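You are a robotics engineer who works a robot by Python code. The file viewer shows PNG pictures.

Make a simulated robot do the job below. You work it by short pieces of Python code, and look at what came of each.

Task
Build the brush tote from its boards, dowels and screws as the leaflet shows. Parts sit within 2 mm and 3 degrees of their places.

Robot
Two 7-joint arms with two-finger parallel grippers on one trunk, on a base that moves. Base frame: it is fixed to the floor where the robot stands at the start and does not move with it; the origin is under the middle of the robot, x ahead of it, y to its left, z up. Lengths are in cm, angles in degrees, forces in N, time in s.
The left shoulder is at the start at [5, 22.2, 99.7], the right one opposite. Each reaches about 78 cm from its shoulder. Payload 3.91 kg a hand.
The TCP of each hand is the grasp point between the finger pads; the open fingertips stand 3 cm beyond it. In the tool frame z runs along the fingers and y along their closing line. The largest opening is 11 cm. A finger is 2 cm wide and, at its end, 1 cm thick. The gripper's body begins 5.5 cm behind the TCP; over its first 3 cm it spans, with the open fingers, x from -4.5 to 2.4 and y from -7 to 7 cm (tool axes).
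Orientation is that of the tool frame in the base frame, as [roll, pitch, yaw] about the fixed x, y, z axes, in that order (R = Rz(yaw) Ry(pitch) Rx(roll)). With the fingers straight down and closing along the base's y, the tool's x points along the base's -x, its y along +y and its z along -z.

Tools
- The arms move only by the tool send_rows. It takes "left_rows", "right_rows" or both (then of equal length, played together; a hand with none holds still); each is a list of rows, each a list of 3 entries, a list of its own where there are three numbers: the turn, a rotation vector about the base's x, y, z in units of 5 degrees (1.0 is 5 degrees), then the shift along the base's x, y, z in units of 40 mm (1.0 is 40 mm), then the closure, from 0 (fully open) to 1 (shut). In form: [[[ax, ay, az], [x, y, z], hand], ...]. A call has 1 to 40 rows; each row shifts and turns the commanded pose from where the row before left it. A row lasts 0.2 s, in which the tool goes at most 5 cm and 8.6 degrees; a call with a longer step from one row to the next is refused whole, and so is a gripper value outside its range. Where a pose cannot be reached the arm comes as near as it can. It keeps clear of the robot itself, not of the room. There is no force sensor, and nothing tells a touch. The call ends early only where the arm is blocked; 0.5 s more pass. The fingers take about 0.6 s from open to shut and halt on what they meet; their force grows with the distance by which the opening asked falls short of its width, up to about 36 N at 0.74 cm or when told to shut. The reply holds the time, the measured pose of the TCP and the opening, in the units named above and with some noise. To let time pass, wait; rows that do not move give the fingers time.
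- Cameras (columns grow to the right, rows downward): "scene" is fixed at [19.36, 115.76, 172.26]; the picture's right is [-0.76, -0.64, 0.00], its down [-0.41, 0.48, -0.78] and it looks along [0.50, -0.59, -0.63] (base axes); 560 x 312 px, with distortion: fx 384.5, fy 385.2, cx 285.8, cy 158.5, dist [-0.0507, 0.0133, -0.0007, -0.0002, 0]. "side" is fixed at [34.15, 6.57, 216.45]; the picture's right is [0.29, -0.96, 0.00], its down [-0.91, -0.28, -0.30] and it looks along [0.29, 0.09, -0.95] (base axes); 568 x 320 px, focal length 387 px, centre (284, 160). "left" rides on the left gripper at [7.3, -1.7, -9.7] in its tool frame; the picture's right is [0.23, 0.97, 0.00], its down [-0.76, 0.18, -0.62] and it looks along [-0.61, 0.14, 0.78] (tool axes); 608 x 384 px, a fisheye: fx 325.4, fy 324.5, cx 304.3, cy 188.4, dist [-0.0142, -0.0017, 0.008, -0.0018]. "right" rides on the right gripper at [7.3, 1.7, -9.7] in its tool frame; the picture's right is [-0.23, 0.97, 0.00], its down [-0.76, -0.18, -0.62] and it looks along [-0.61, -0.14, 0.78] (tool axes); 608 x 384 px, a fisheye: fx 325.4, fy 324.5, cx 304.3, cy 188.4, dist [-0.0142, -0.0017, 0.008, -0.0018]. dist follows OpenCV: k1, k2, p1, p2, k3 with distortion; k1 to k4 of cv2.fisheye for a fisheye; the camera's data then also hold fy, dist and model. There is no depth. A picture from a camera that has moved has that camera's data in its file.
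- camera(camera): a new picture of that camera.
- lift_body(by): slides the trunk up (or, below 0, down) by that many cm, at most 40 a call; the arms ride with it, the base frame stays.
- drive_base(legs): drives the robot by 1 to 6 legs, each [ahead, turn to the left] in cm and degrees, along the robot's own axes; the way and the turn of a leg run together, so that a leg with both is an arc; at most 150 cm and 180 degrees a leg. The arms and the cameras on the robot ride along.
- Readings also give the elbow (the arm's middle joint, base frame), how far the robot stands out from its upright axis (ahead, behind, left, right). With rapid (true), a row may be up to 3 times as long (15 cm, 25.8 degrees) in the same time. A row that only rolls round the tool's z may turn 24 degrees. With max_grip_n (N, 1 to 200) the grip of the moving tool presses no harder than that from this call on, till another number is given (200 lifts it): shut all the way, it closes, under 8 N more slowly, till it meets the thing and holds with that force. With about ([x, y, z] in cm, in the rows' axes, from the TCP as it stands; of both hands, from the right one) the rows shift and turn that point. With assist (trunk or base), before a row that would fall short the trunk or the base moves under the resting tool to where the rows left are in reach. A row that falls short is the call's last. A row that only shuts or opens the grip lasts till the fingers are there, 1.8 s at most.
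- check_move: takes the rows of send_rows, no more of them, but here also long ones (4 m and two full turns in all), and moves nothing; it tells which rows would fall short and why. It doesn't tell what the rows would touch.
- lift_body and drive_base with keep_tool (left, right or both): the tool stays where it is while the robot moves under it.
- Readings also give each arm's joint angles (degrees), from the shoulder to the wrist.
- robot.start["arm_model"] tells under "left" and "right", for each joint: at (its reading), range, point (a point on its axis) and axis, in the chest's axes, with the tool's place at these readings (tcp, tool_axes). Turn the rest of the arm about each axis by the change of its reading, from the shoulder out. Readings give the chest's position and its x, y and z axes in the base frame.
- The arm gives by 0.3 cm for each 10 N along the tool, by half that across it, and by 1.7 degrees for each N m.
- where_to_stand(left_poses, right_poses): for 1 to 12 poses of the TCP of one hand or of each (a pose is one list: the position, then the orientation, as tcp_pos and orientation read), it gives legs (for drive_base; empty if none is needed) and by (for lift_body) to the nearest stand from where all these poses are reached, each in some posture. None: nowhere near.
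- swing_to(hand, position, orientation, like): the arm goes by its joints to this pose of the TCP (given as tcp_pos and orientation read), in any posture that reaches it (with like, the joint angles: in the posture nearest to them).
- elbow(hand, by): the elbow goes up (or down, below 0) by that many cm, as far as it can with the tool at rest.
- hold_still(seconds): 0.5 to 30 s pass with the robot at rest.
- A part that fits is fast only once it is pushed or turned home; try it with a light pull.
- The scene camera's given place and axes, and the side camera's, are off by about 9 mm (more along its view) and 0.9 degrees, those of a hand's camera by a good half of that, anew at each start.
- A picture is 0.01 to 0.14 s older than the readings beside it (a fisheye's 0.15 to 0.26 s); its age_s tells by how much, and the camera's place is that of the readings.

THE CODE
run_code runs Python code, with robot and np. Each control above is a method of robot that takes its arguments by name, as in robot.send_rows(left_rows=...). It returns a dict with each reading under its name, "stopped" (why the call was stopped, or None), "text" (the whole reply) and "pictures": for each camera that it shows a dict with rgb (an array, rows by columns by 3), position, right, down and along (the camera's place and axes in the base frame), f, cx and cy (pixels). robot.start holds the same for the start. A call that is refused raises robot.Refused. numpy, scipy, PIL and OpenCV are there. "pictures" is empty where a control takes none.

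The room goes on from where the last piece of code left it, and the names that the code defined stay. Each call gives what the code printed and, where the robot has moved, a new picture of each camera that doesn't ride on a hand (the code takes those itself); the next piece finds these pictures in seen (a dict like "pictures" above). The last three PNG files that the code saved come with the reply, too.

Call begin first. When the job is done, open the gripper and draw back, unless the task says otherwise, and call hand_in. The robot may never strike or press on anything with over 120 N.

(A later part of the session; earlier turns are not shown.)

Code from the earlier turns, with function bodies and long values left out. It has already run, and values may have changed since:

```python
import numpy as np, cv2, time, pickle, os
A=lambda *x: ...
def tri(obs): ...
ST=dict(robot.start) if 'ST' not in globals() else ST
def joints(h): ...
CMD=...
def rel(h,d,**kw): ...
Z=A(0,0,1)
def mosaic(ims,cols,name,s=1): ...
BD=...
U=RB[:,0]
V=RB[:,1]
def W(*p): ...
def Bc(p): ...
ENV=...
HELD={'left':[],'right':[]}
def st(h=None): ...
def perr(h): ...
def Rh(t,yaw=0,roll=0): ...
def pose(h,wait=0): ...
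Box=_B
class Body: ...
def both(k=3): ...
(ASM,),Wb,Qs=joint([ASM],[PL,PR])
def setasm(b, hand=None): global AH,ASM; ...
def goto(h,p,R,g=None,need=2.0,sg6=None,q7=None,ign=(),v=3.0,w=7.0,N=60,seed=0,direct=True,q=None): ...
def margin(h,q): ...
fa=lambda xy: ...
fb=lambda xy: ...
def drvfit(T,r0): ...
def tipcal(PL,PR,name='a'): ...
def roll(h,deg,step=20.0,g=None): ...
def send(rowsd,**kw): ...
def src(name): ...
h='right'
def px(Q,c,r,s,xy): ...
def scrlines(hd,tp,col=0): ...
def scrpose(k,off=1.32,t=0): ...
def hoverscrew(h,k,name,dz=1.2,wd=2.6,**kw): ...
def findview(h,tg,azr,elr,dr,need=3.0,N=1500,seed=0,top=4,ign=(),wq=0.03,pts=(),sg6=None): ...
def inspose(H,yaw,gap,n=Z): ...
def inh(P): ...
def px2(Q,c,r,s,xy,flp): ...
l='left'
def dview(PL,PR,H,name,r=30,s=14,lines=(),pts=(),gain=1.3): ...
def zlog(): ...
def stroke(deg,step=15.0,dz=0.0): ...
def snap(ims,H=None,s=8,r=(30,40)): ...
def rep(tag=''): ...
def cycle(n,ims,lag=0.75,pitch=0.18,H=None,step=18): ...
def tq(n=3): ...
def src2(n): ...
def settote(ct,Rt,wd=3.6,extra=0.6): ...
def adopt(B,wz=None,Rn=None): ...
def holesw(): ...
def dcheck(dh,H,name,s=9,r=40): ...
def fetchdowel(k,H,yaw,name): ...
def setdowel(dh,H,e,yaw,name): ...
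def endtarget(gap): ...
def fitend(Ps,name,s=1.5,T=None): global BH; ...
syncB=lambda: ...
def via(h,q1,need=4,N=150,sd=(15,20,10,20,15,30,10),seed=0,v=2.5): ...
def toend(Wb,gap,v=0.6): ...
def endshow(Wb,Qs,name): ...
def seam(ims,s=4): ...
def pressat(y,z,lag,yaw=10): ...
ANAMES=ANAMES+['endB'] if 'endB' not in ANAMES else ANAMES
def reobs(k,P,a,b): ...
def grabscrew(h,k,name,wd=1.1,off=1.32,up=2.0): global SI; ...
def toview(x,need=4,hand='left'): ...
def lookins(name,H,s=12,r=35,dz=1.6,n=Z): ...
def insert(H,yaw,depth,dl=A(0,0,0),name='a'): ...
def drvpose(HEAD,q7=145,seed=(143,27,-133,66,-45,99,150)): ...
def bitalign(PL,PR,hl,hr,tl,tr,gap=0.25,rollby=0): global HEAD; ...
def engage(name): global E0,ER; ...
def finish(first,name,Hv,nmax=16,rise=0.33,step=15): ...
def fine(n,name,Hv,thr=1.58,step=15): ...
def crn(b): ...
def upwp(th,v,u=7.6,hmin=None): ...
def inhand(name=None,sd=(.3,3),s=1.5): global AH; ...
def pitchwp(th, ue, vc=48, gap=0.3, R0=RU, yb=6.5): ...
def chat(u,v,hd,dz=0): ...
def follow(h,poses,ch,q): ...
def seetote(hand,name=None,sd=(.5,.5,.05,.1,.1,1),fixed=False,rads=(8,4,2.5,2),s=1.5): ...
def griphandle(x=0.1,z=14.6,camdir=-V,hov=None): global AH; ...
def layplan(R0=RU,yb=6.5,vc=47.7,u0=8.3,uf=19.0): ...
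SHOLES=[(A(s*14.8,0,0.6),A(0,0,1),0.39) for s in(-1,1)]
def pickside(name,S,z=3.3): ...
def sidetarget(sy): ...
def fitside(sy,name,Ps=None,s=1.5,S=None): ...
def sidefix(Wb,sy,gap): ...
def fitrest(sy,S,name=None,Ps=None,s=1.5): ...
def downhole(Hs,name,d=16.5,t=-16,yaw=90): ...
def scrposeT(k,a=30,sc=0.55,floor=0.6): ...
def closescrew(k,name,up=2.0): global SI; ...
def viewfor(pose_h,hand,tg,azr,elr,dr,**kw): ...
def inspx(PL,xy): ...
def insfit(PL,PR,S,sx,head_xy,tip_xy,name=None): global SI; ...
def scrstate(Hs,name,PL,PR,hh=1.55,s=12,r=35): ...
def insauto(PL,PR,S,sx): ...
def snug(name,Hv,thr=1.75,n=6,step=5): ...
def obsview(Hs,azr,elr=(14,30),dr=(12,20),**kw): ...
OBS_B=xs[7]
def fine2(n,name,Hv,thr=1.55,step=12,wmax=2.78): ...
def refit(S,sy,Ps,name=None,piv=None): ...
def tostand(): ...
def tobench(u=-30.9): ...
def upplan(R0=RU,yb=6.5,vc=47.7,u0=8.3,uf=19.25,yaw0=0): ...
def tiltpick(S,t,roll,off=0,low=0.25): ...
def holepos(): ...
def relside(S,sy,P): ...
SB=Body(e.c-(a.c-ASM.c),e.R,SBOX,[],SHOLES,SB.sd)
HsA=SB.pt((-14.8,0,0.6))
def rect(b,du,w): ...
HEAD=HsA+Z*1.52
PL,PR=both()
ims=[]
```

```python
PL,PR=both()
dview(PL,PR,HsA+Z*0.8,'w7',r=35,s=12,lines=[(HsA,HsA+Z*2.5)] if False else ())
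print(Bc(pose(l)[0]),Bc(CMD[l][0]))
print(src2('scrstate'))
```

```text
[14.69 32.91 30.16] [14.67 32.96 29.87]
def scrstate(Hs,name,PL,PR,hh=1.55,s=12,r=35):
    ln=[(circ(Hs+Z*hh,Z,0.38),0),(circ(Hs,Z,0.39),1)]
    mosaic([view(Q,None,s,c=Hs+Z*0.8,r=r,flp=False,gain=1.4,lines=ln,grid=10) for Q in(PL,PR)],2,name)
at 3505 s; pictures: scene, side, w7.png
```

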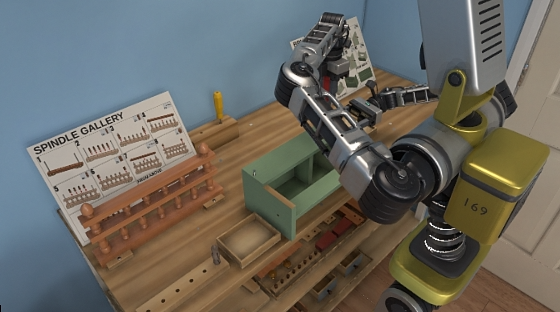

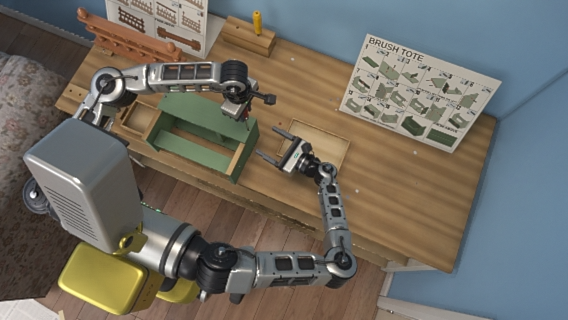

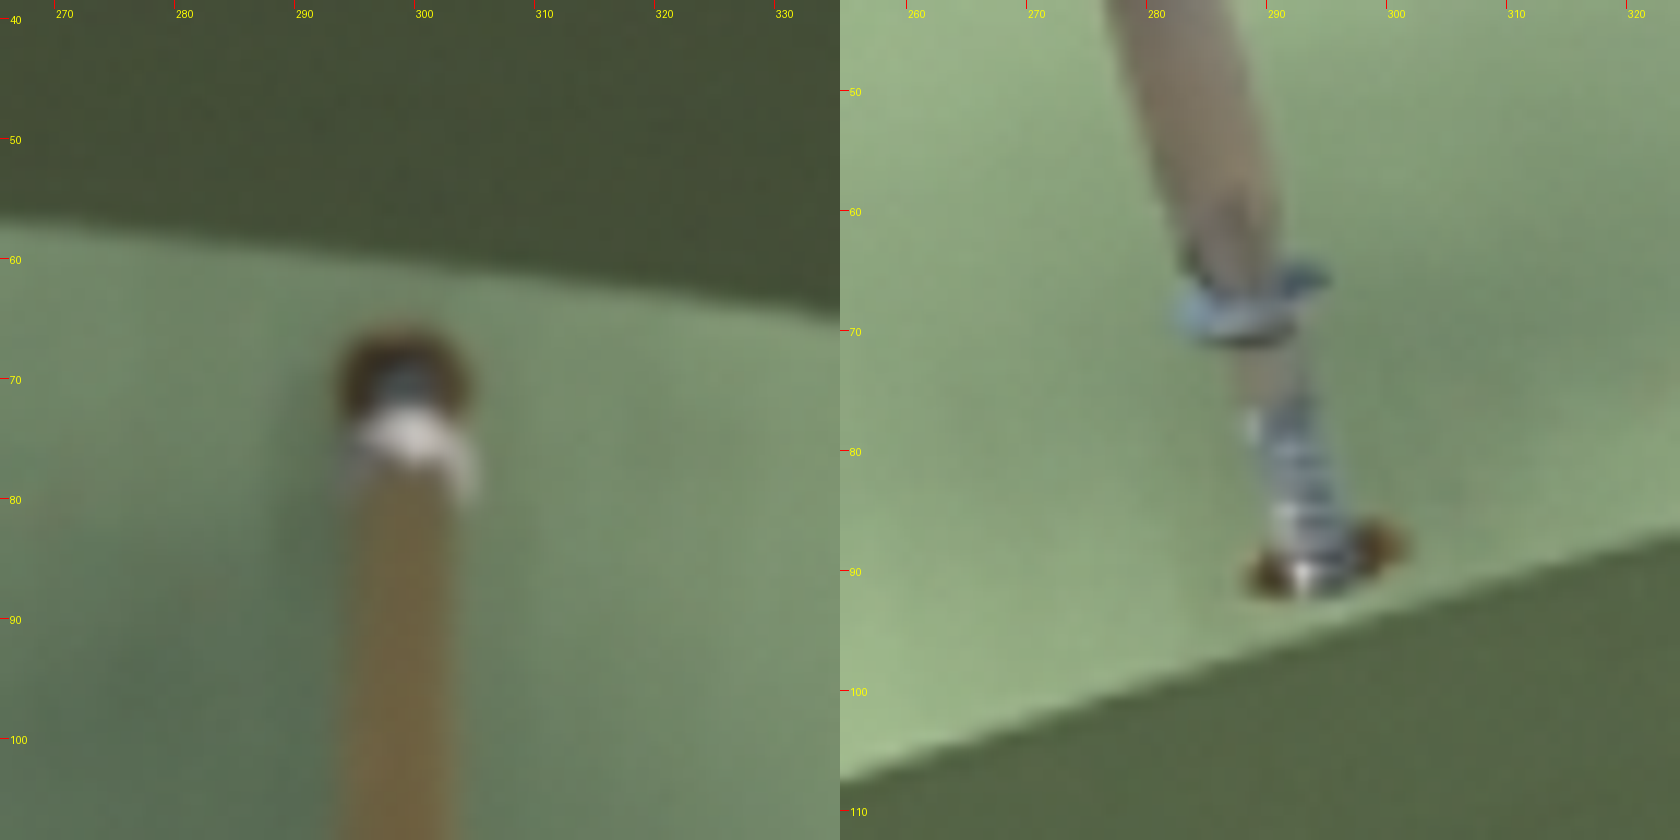

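```python
TIP=A([0,0,13.5]); rel(l,-U*0.1,v=0.5); Hs=HsA
ims=[]; cycle(4,ims,lag=0.75,H=Hs+Z*0.9); mosaic(ims,4,'w8')
```

```text
0 +114 lag [-0.15 -0.2   0.59] tip [14.37 32.94 16.55] q7 -141 ang err [-0.03  0.1  -0.36] R [-0.14  0.08  0.23] 2.65
1 +281 lag [-0.09 -0.27  0.7 ] tip [14.36 32.95 16.37] q7 -136 ang err [-0.19  0.06 -0.46] R [-0.16  0.08  0.24] 2.68
2 +281 lag [-0.01 -0.1   0.82] tip [14.44 33.02 16.31] q7 -136 ang err [-0.26  0.16 -0.64] R [-0.15  0.07  0.22] 2.68
3 +282 lag [-0.   -0.07  0.76] tip [14.44 32.99 16.15] q7 -136 ang err [-0.16  0.25 -0.73] R [-0.17  0.06  0.24] 2.65
at 3534 s; pictures: scene, side, w8.png
```

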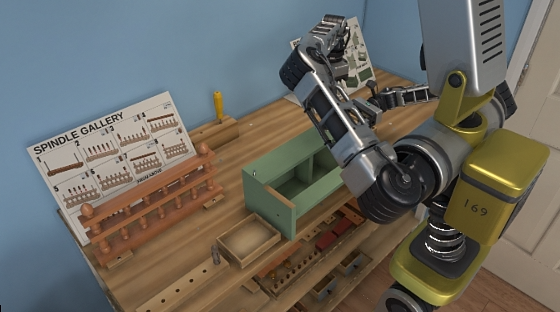

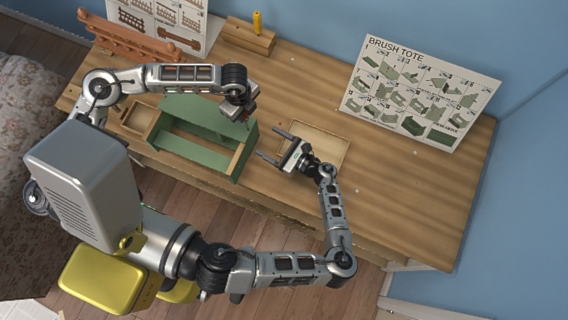

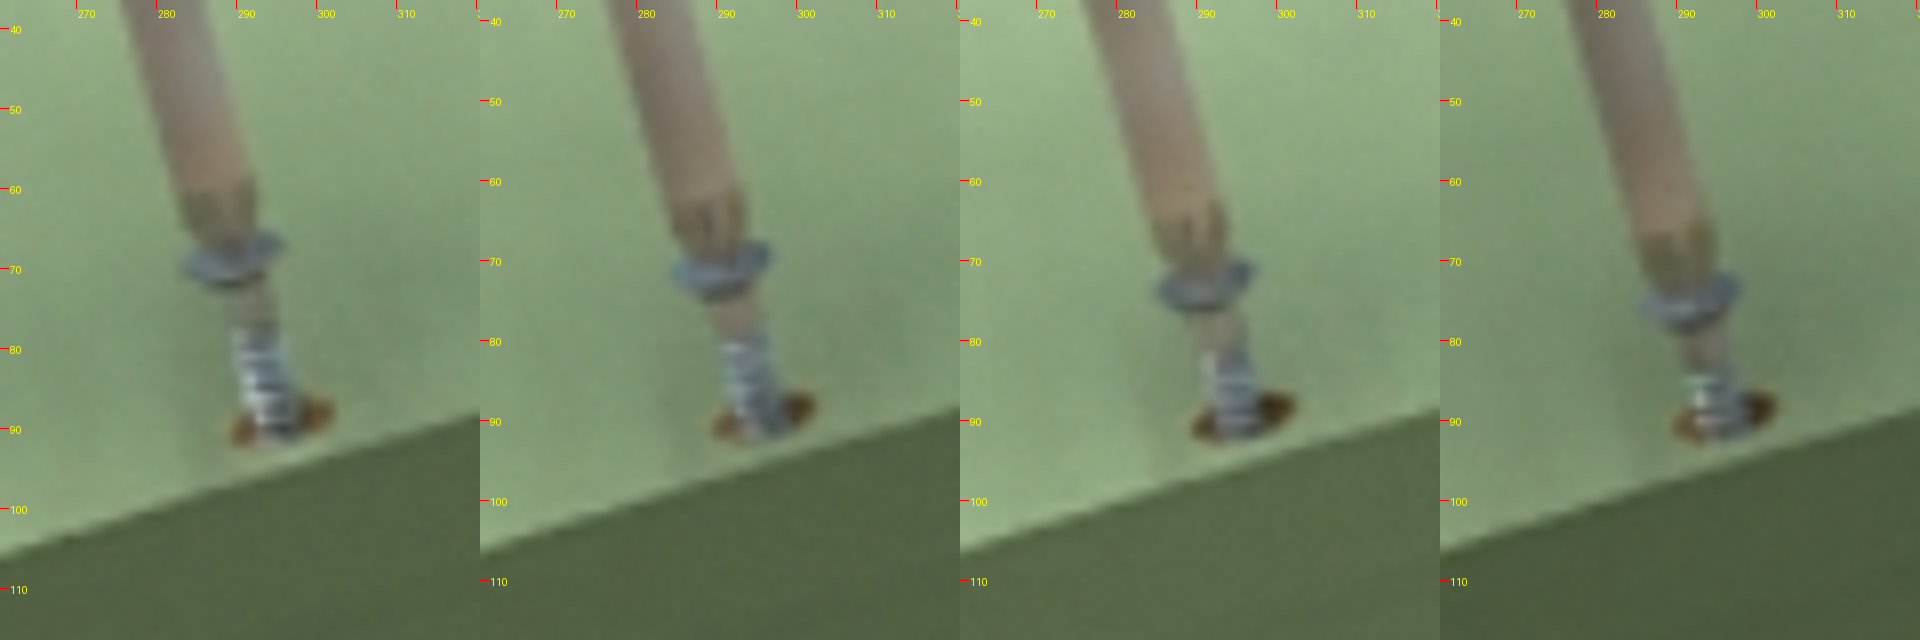

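```python
ims=[]; cycle(5,ims,lag=1.0,H=Hs+Z*0.6); mosaic(ims[-4:],4,'w9')
```

```text
0 +282 lag [ 0.03 -0.15  1.04] tip [14.47 33.02 16.01] q7 -137 ang err [-0.27  0.23 -0.33] R [-0.19  0.07  0.26] 2.68
1 +282 lag [ 0.1  -0.08  0.96] tip [14.53 32.99 15.8 ] q7 -137 ang err [ 0.08  0.25 -0.72] R [-0.21  0.14  0.15] 2.66
2 +282 lag [-0.1  -0.19  1.08] tip [14.43 32.98 15.8 ] q7 -136 ang err [-0.05  0.54 -0.96] R [-0.19  0.12  0.14] 2.66
3 +282 lag [ 0.03 -0.21  1.02] tip [14.48 32.88 15.61] q7 -137 ang err [ 0.07  0.39 -0.86] R [-0.18  0.14  0.14] 2.66
4 +282 lag [-0.09 -0.21  1.03] tip [14.44 32.9  15.51] q7 -137 ang err [ 0.04  0.47 -0.75] R [-0.18  0.12  0.14] 2.66
at 3572 s; pictures: scene, side, w9.png
```

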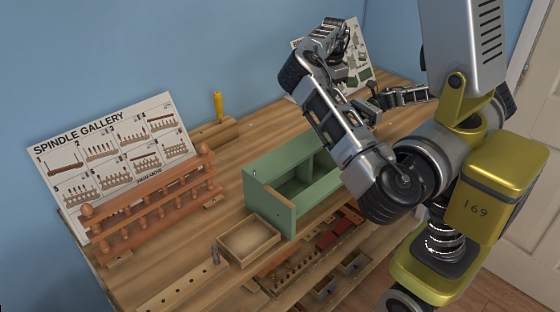

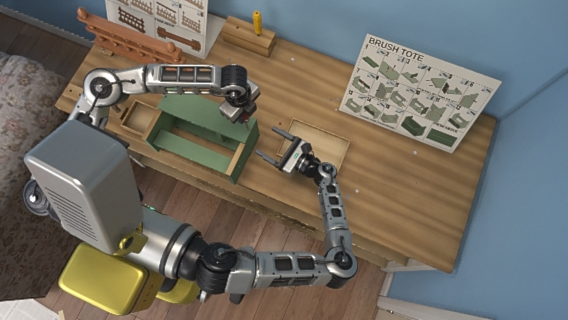

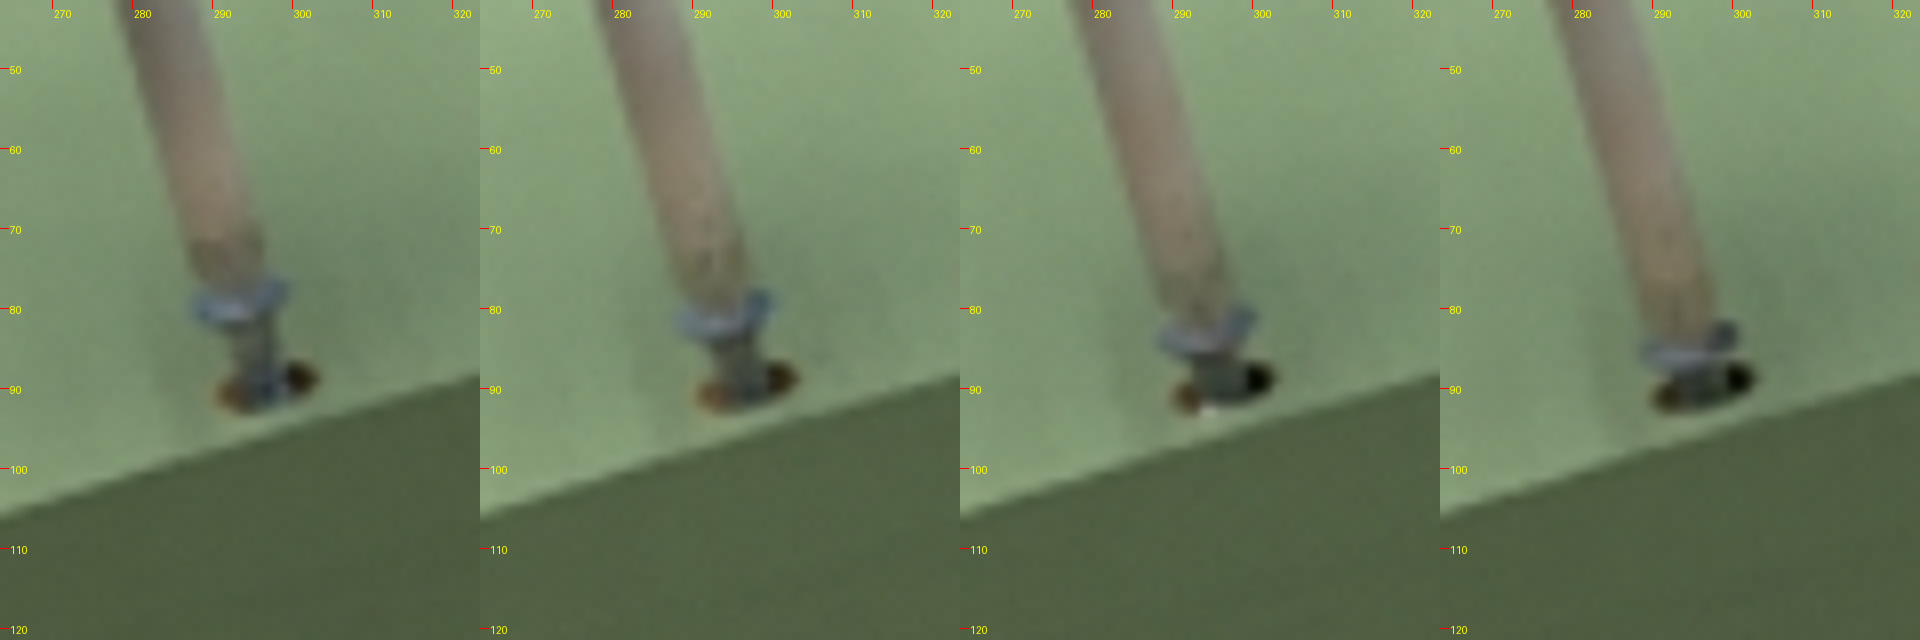

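```python
ims=[]; cycle(1,ims,lag=1.2,H=Hs+Z*0.3); snap(ims,Hs+Z*0.2,s=12,r=20); mosaic(ims[-4:],2,'w10')
```

```text
0 +282 lag [ 0.03 -0.18  1.16] tip [14.52 32.91 15.31] q7 -137 ang err [ 0.01  0.56 -0.9 ] R [-0.18  0.15  0.12] 2.66
at 3580 s; pictures: scene, side, w10.png
```

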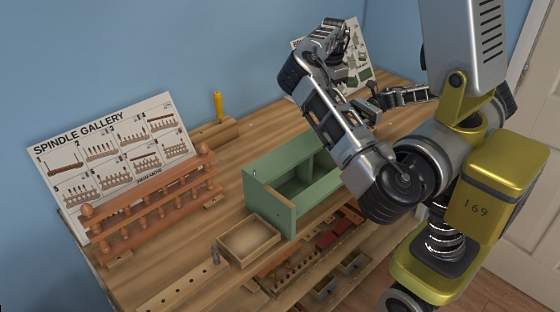

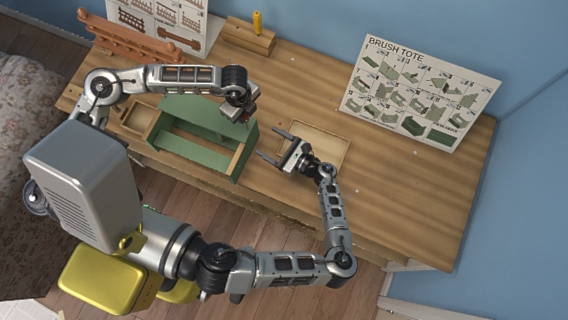

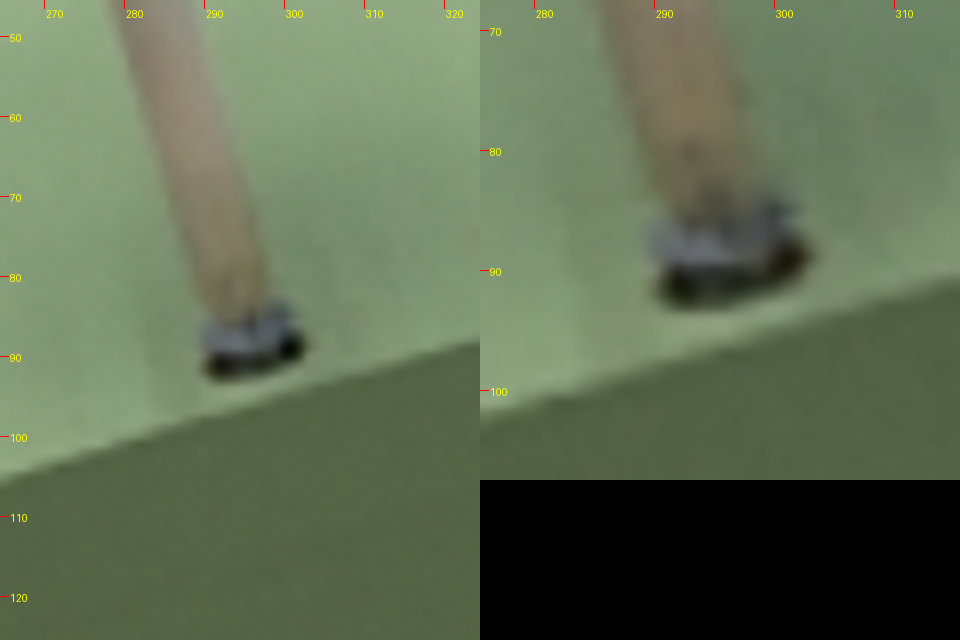

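```python
ims=[]; cycle(1,ims,lag=1.2,H=Hs+Z*0.3); lg_=fine2(22,'w11',Hs+Z*0.2)
```

```text
0 +283 lag [ 0.02 -0.07  1.29] tip [14.51 32.98 15.26] q7 -137 ang err [ 0.24  0.46 -0.83] R [-0.19  0.16  0.13] 2.67
[(1.03, 2.67), (1.21, 2.69), (1.15, 2.69), (0.84, 2.68), (0.84, 2.68), (1.01, 2.68), (1.0, 2.68), (0.96, 2.69), (1.19, 2.69), (0.98, 2.68), (1.01, 2.68), (0.99, 2.68), (0.99, 2.69), (1.1, 2.68), (1.32, 2.68), (0.82, 2.69), (0.91, 2.69), (0.86, 2.69), (0.64, 2.69), (0.78, 2.69), (0.47, 2.7), (1.02, 2.69)]
 lag [-0.03 -0.19  1.12] tip [14.38 32.91 15.07] q7 -119 ang err [ 0.   -0.03 -1.02] R [-0.17  0.14  0.12] 2.69
at 3608 s; pictures: scene, side, w11.png
```

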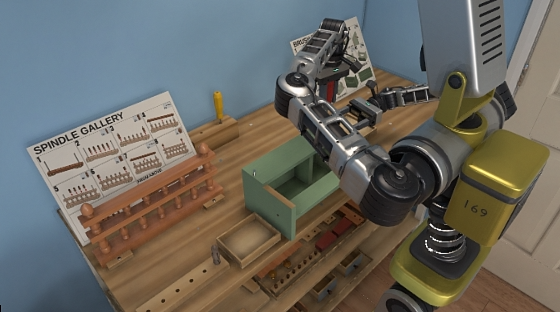

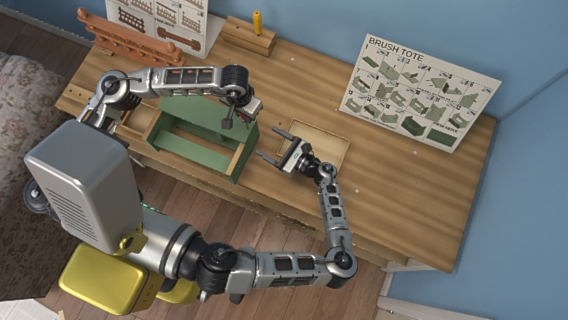

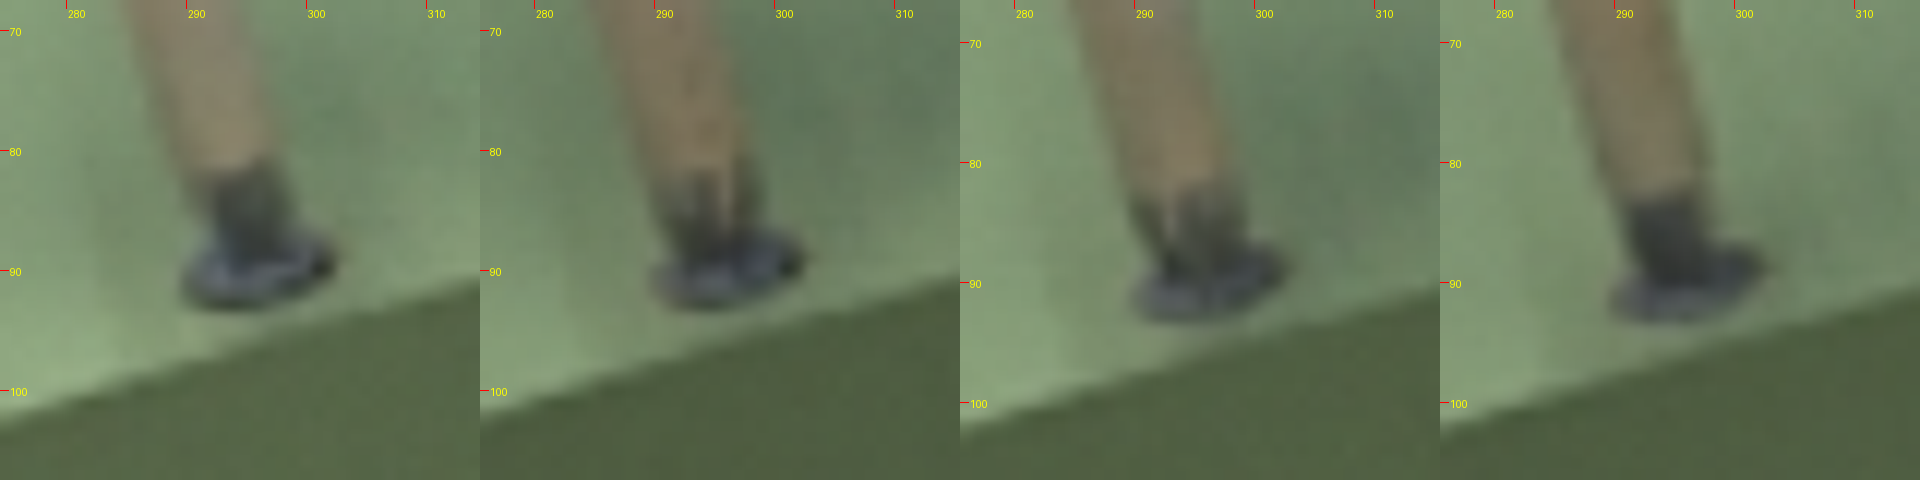

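```python
stroke(-(130-joints(l)[6]),22); lg_=fine2(18,'w12',Hs+Z*0.2)
```

```text
[(1.41, 2.7), (1.67, 2.71)]
 lag [ 0.01 -0.06  1.26] tip [14.62 33.03 15.09] q7 104 ang err [ 0.25  0.69 -1.3 ] R [-0.19  0.16  0.12] 2.71
at 3613 s; pictures: scene, side, w12.png
```

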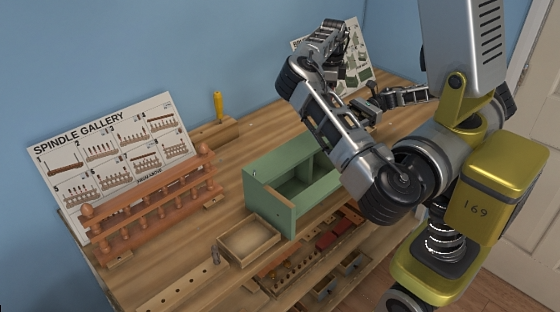

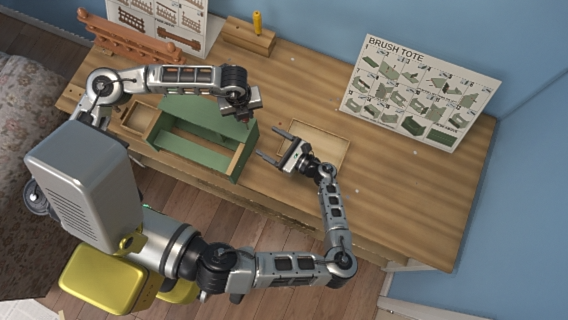

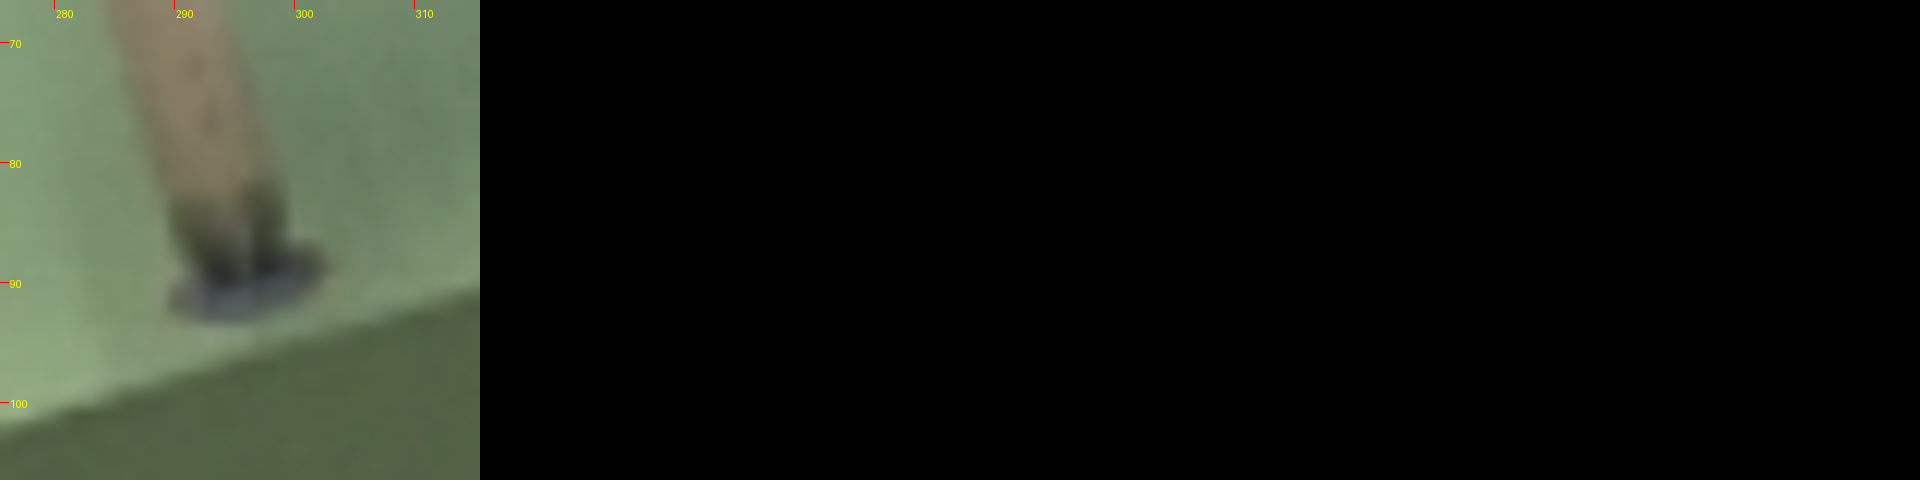

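```python
print(tq(6),ST['left_grip_width'])
lg_=fine2(1,'w13',Hs+Z*0.2,thr=0,step=8); print(tq(6),ST['left_grip_width'])
```

```text
1.295455023847137 2.71
[(1.82, 2.7)]
 lag [0.01 0.03 1.31] tip [14.59 33.   15.14] q7 96 ang err [ 0.18  0.57 -1.47] R [-0.18  0.15  0.12] 2.71
1.472699002676788 2.71
at 3615 s; pictures: scene, side, w13.png
```

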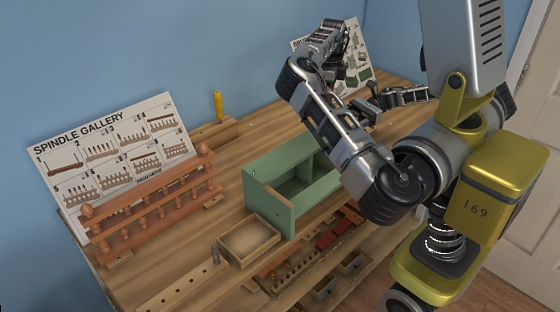

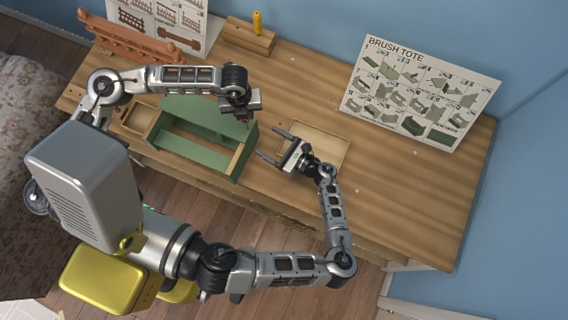

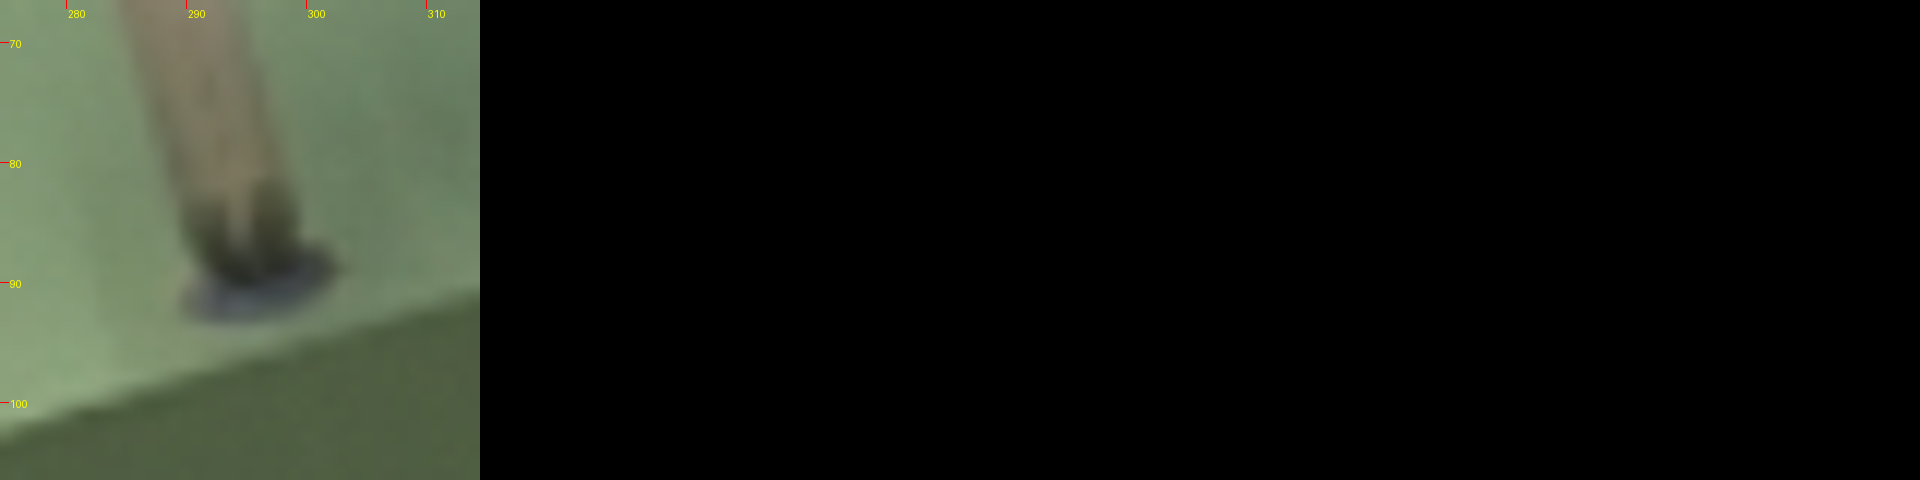

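```python
stroke(-30,10); rel(l,Z*1.3,v=0.5); rel(l,Z*3)
print(src2('refit')); print(OBS_B[1:],Bc(OBS_B[1]))
PL,PR=both(); scrstate(HsA,'w14',PL,PR,hh=0.0)
```

```text
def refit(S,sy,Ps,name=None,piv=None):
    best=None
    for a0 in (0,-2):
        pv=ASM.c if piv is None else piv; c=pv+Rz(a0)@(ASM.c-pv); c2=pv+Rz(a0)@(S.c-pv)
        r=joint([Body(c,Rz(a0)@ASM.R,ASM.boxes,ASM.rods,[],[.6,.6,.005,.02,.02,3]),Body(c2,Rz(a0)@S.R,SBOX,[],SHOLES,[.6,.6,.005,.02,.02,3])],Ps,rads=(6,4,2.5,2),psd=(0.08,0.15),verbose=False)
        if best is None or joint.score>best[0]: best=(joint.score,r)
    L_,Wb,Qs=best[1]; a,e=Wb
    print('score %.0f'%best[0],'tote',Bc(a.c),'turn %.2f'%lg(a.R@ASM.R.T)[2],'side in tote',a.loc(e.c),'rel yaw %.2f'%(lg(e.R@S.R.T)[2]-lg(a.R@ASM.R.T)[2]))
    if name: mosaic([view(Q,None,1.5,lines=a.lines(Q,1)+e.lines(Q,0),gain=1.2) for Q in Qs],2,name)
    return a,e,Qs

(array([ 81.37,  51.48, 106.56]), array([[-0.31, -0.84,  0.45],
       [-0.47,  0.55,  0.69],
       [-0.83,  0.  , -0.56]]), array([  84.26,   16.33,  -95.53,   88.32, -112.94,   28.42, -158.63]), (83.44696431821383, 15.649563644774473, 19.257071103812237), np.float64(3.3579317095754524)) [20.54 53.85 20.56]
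at 3618 s; pictures: scene, side, w14.png
```

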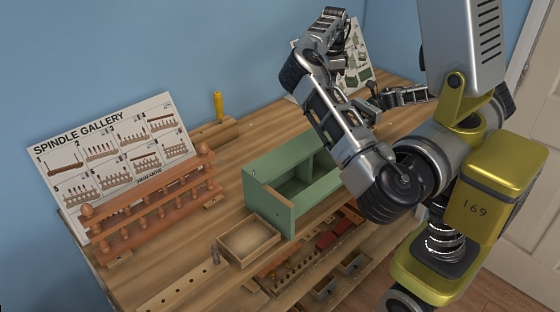

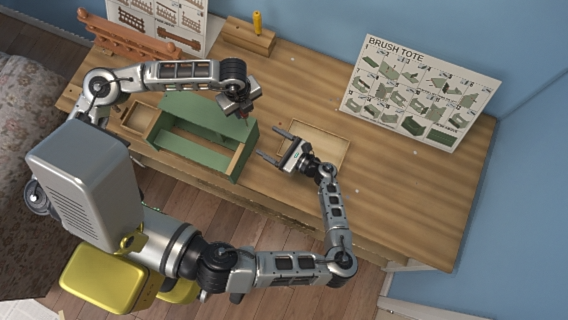

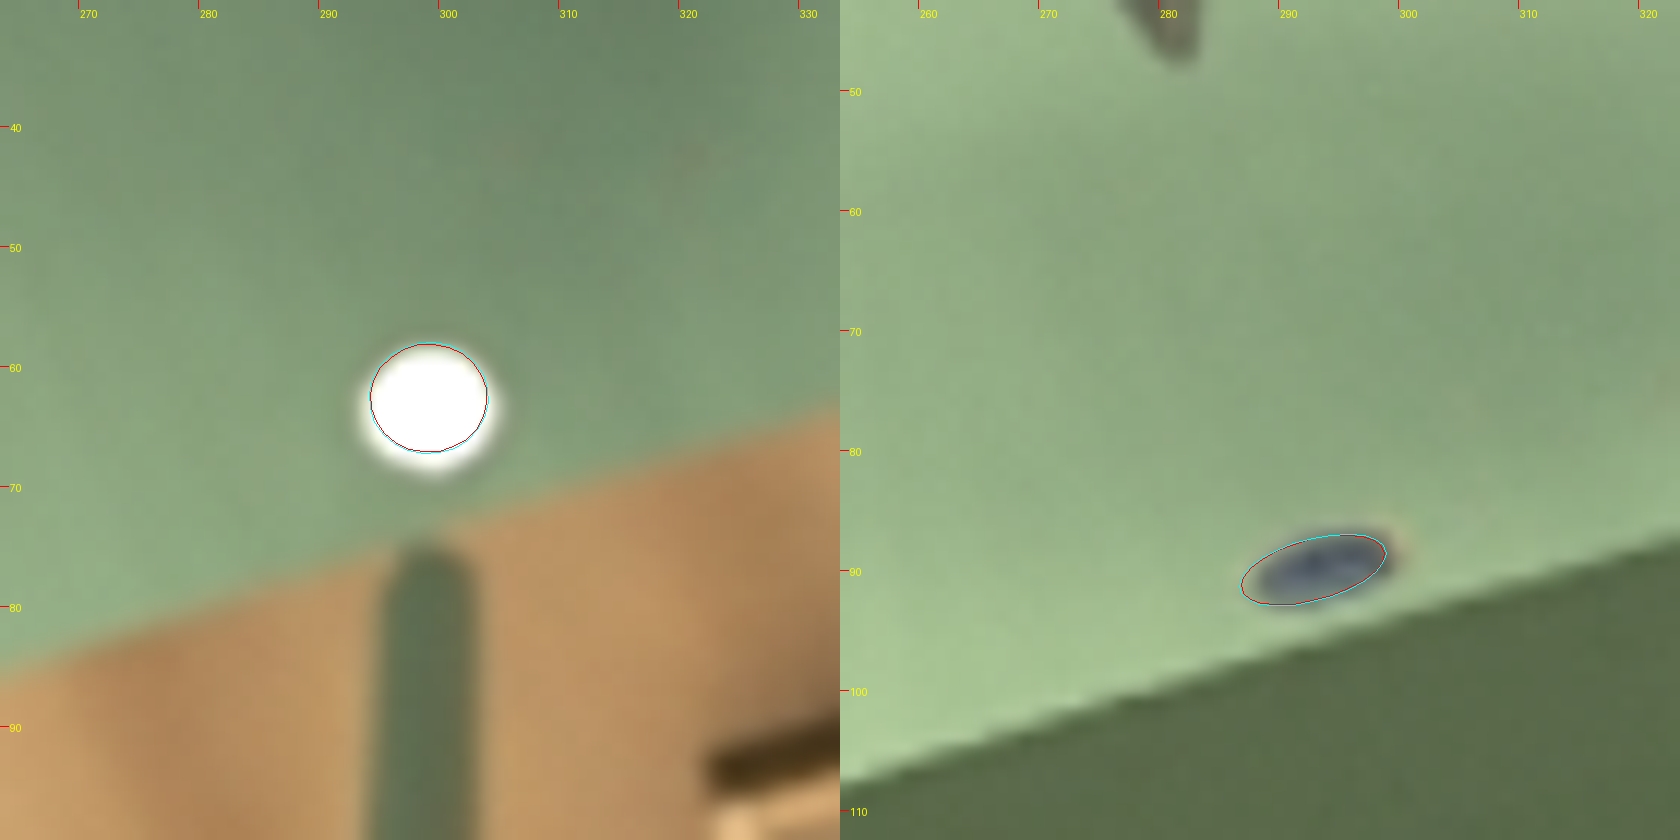

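```python
a_,e_,Qs=refit(SB,1,[PL,PR],'w15',HsA)
print(Bc(SB.c),Bc(ASM.c),SHOLES)
```

```text
score 276 tote [18.28 47.65  7.7 ] turn -0.46 side in tote [0.05 7.1  3.72] rel yaw 0.08
[14.47 47.75 14.8 ] [18.18 47.78  7.7 ] [(array([-14.8,   0. ,   0.6]), array([0., 0., 1.]), 0.39), (array([14.8,  0. ,  0.6]), array([0., 0., 1.]), 0.39)]
at 3618 s; pictures: w15.png
```

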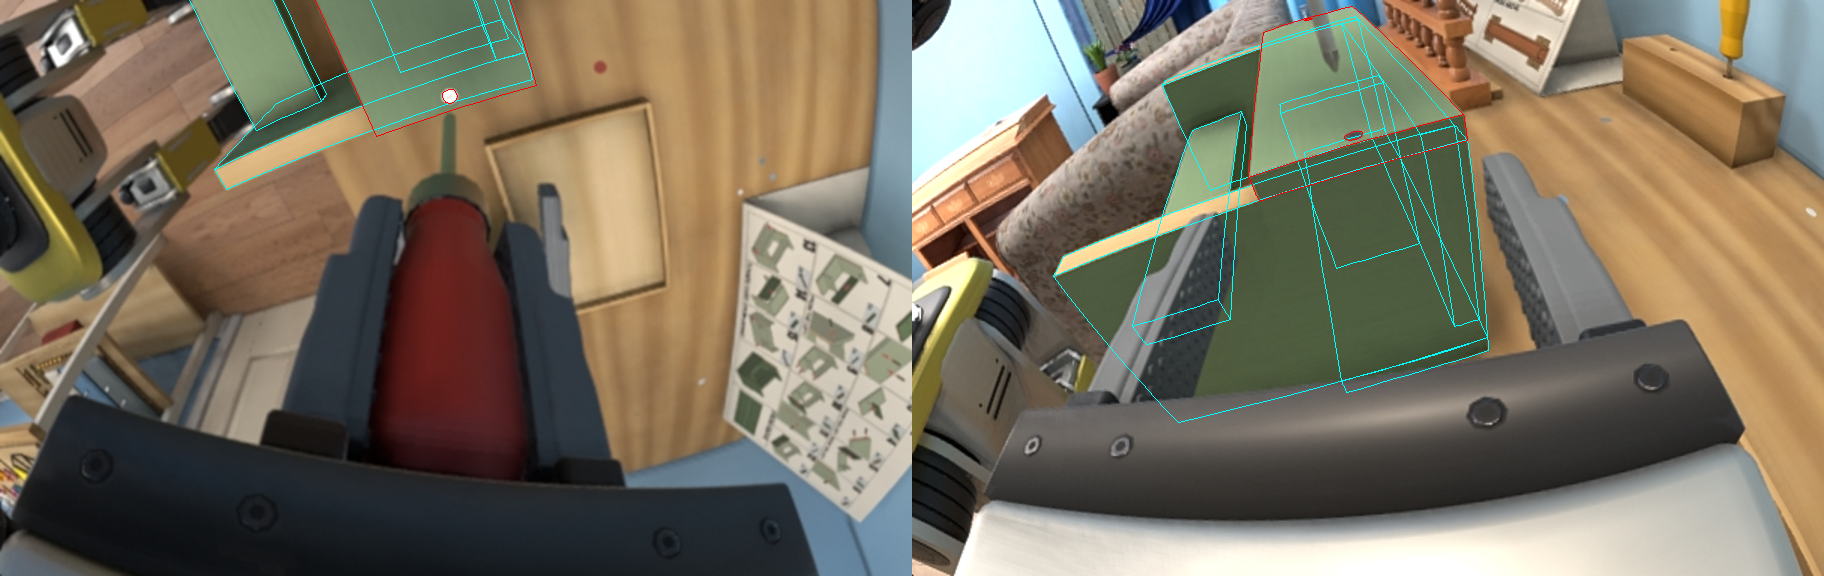

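```python
print(src2('setasm')); print(src2('toview')); print(src2('goto')); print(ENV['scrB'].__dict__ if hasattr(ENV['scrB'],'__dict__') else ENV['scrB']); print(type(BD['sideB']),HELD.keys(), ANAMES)
print([Bc(e_.pt(s[0])) for s in SHOLES])
```

```text
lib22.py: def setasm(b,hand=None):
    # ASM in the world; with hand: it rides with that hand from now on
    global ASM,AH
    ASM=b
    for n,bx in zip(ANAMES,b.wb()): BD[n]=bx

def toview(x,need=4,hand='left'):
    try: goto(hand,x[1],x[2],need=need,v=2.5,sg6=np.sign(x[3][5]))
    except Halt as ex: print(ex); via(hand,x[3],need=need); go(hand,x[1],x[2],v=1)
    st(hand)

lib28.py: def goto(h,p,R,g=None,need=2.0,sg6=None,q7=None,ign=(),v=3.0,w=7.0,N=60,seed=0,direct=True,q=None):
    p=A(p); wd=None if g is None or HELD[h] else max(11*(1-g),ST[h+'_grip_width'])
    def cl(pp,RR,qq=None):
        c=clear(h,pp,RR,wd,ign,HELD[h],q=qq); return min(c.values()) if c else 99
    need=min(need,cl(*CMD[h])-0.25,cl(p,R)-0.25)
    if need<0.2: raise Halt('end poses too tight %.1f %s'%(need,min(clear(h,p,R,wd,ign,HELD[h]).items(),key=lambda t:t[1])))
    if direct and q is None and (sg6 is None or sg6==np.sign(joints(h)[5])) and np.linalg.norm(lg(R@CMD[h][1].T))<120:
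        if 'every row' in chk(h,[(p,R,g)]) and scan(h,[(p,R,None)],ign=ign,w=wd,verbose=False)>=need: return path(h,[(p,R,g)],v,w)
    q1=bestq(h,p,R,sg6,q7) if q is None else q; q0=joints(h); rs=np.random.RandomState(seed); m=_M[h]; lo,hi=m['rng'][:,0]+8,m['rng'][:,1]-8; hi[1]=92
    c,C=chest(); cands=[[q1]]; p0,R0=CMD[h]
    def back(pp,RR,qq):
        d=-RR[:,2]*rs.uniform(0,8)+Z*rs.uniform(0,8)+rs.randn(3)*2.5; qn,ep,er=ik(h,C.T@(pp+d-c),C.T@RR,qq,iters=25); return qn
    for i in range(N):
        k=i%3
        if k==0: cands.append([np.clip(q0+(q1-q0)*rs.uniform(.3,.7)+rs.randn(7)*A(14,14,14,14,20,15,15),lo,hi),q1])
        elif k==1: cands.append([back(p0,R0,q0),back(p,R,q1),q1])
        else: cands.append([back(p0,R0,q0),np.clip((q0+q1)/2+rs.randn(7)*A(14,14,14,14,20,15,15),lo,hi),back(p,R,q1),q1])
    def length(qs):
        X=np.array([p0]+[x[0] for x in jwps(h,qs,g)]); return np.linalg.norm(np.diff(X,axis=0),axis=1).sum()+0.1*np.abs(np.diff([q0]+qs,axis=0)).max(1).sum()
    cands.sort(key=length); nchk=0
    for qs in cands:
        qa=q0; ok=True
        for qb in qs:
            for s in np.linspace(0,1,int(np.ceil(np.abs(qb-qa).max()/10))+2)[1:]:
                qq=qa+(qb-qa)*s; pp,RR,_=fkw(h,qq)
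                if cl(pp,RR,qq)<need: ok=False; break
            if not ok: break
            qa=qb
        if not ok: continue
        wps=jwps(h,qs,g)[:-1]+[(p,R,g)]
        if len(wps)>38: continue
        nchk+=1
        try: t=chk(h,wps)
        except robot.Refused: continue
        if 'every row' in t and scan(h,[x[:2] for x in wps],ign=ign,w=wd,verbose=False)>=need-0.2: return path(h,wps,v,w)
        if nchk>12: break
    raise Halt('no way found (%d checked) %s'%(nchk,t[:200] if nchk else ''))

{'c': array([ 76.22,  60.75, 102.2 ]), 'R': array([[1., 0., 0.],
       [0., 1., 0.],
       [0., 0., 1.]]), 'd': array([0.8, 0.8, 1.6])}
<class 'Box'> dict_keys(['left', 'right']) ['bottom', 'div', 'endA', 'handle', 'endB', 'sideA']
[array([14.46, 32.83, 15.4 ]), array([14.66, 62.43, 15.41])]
at 3618 s; pictures: none, as the robot has not moved
```

```python
ANAMES.append('sideB')
ASM2=Body(a_.c,a_.R,list(ASM.boxes)+[Box((0,7.1,3.7),np.eye(3),(31.2,1.2,9))],ASM.rods,[],[.6,.6,.005,.02,.02,3])
ASM5=a_; SB=e_
print([ (b.c,b.d) for b in ASM.boxes])
setasm(ASM2)
ENV.pop('scrA',None)
HsA,HsB=[SB.pt(s[0]) for s in SHOLES]
if Bc(HsA)[1]>Bc(HsB)[1]: HsA,HsB=HsB,HsA
HsA=W(14.47,32.93,15.4); HsB=W(14.67,62.53,15.4)
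ENV['scrB']=Box(HsB+Z*0.8,np.eye(3),(0.8,0.8,1.6))
rel(h,Z*8)
HEAD=HsB+Z*1.55-V*0.1; Rd=Rh(0,180); TIP=A([-0.1,0,13.38])
goto(l,HEAD+Z*5-Rd@TIP,Rd,need=2.0,sg6=1); st(l)
```

```text
[(array([0., 0., 0.]), array([28. , 13. ,  1.6])), (array([4.8 , 0.  , 3.98]), array([ 1.6 , 12.6 ,  6.35])), (array([-14.8,   0. ,   9.2]), array([ 1.6, 13. , 20. ])), (array([ 0. ,  0. , 15.5]), array([28. ,  1.6,  5.5])), (array([14.8,  0. ,  9.2]), array([ 1.6, 13. , 20. ])), (array([ 0. , -7.1,  3.7]), array([31.2,  1.2,  9. ]))]
left B [14.74 62.61 35.29] w 2.67 q [116.  42. -96.  91. -70. 101.  49.] el [-5. 83. 48.] err [-0.03  0.18 -0.04] [-0.7 -0.1  0. ]
at 3622 s; pictures: scene, side
```

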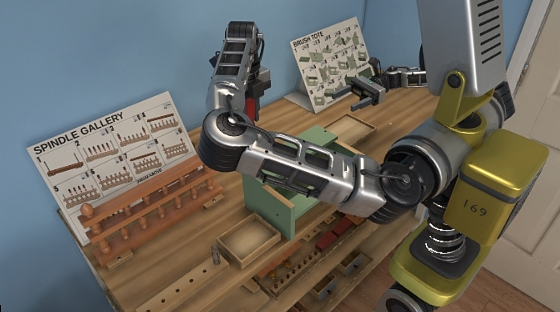

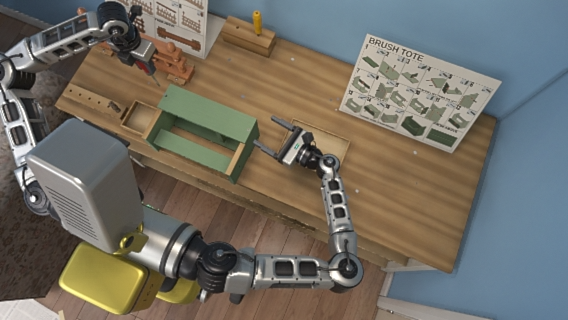

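```python
toview((0,OBS_B[1]+Z*1.2,OBS_B[2],OBS_B[3]),need=3,hand='right')
rel(l,-Z*3.8,v=1)
PL,PR=both(); dview(PL,PR,HEAD+Z*0.2,'w16',r=35,s=12)
```

```text
right B [20.49 53.83 21.67] w 7.99 q [  87.   17.  -97.   90. -112.   29. -156.] el [ 3. 13. 36.] err [-0.05 -0.02 -0.09] [-0.5  0.  -0.1]
at 3629 s; pictures: scene, side, w16.png
```

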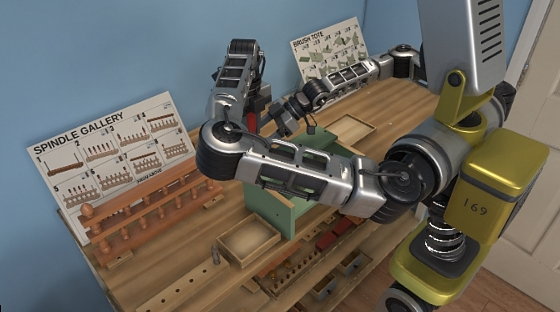

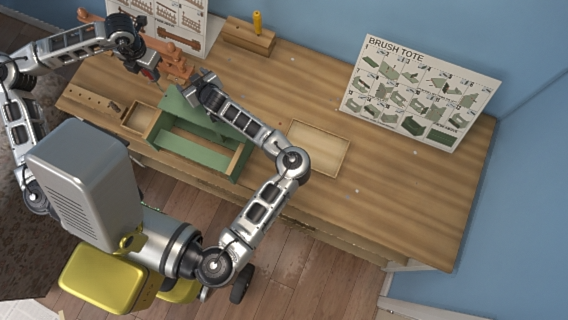

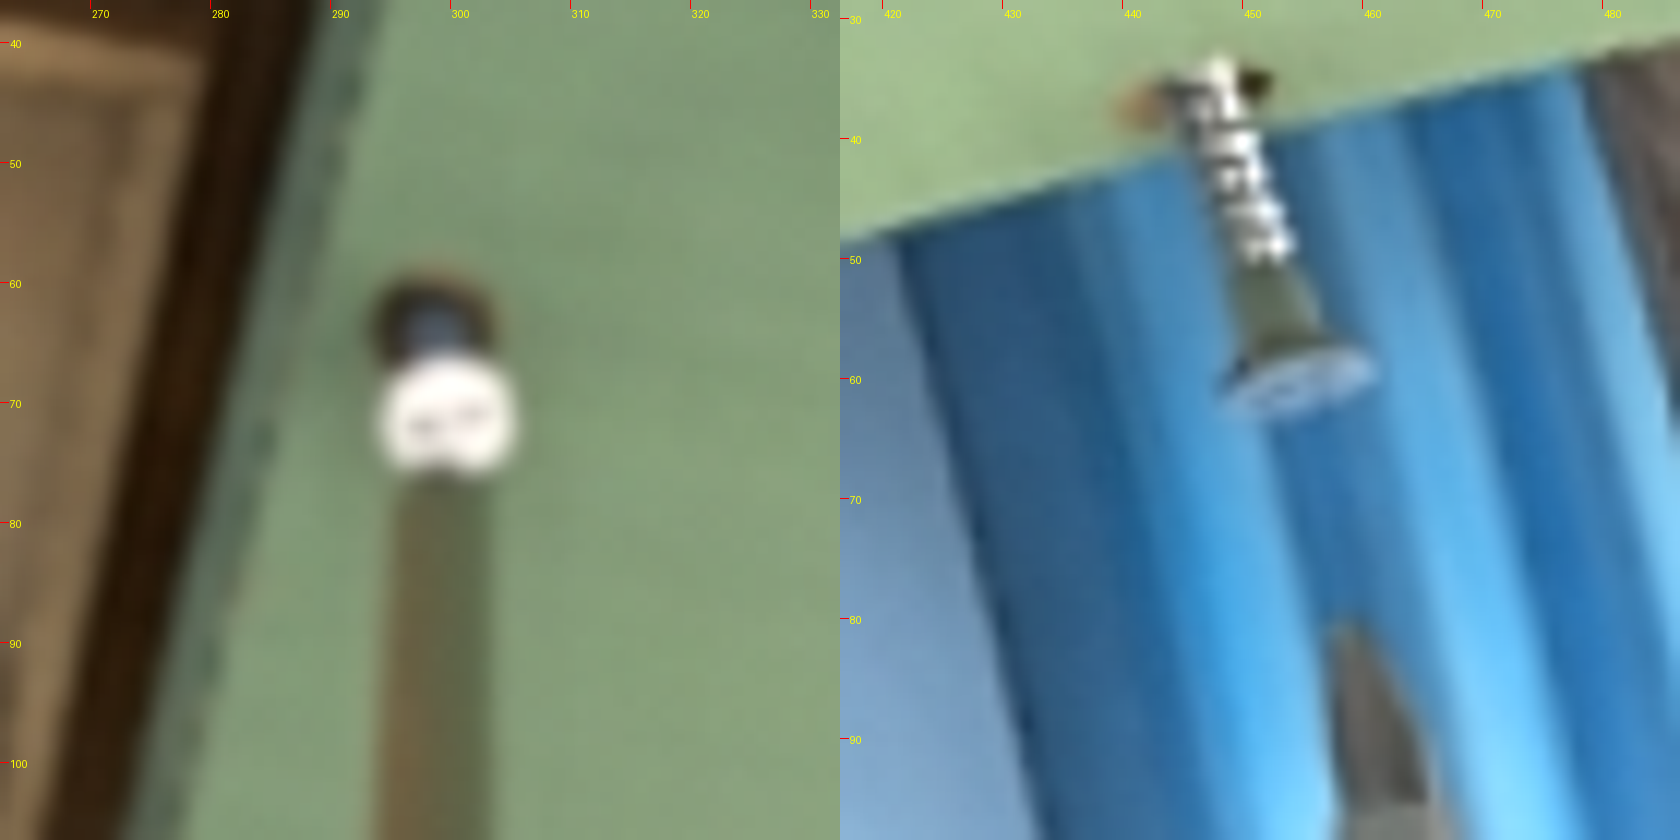

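```python
Xo,eo=tri([(PL,A(298.5,63.4)),(PR,A(445.8,36.6))]); print('hole',Bc(Xo),eo)
TIPL=A(299.2,75.2)
Xt,_=tri([(PL,TIPL),(PR,A(458.6,79.7))]); T=pose(l); TIP=T[1].T@(Xt-T[0]); print('TIP',TIP)
bitalign(PL,PR,(299.7,71.4),(454.6,60.3),TIPL,(458.6,79.7),gap=0.3)
PL,PR=both(); dview(PL,PR,HEAD,'w17',r=30,s=14)
```

```text
hole [14.73 62.51 15.42] [1.2, 1.66]
TIP [-0.12 -0.03 13.49]
head [14.6  62.38 16.93] [1.16, 1.54] tip [14.66 62.43 18.04] [1.26, 1.61] move [-0.06 -0.05 -1.11]
at 3631 s; pictures: scene, side, w17.png
```

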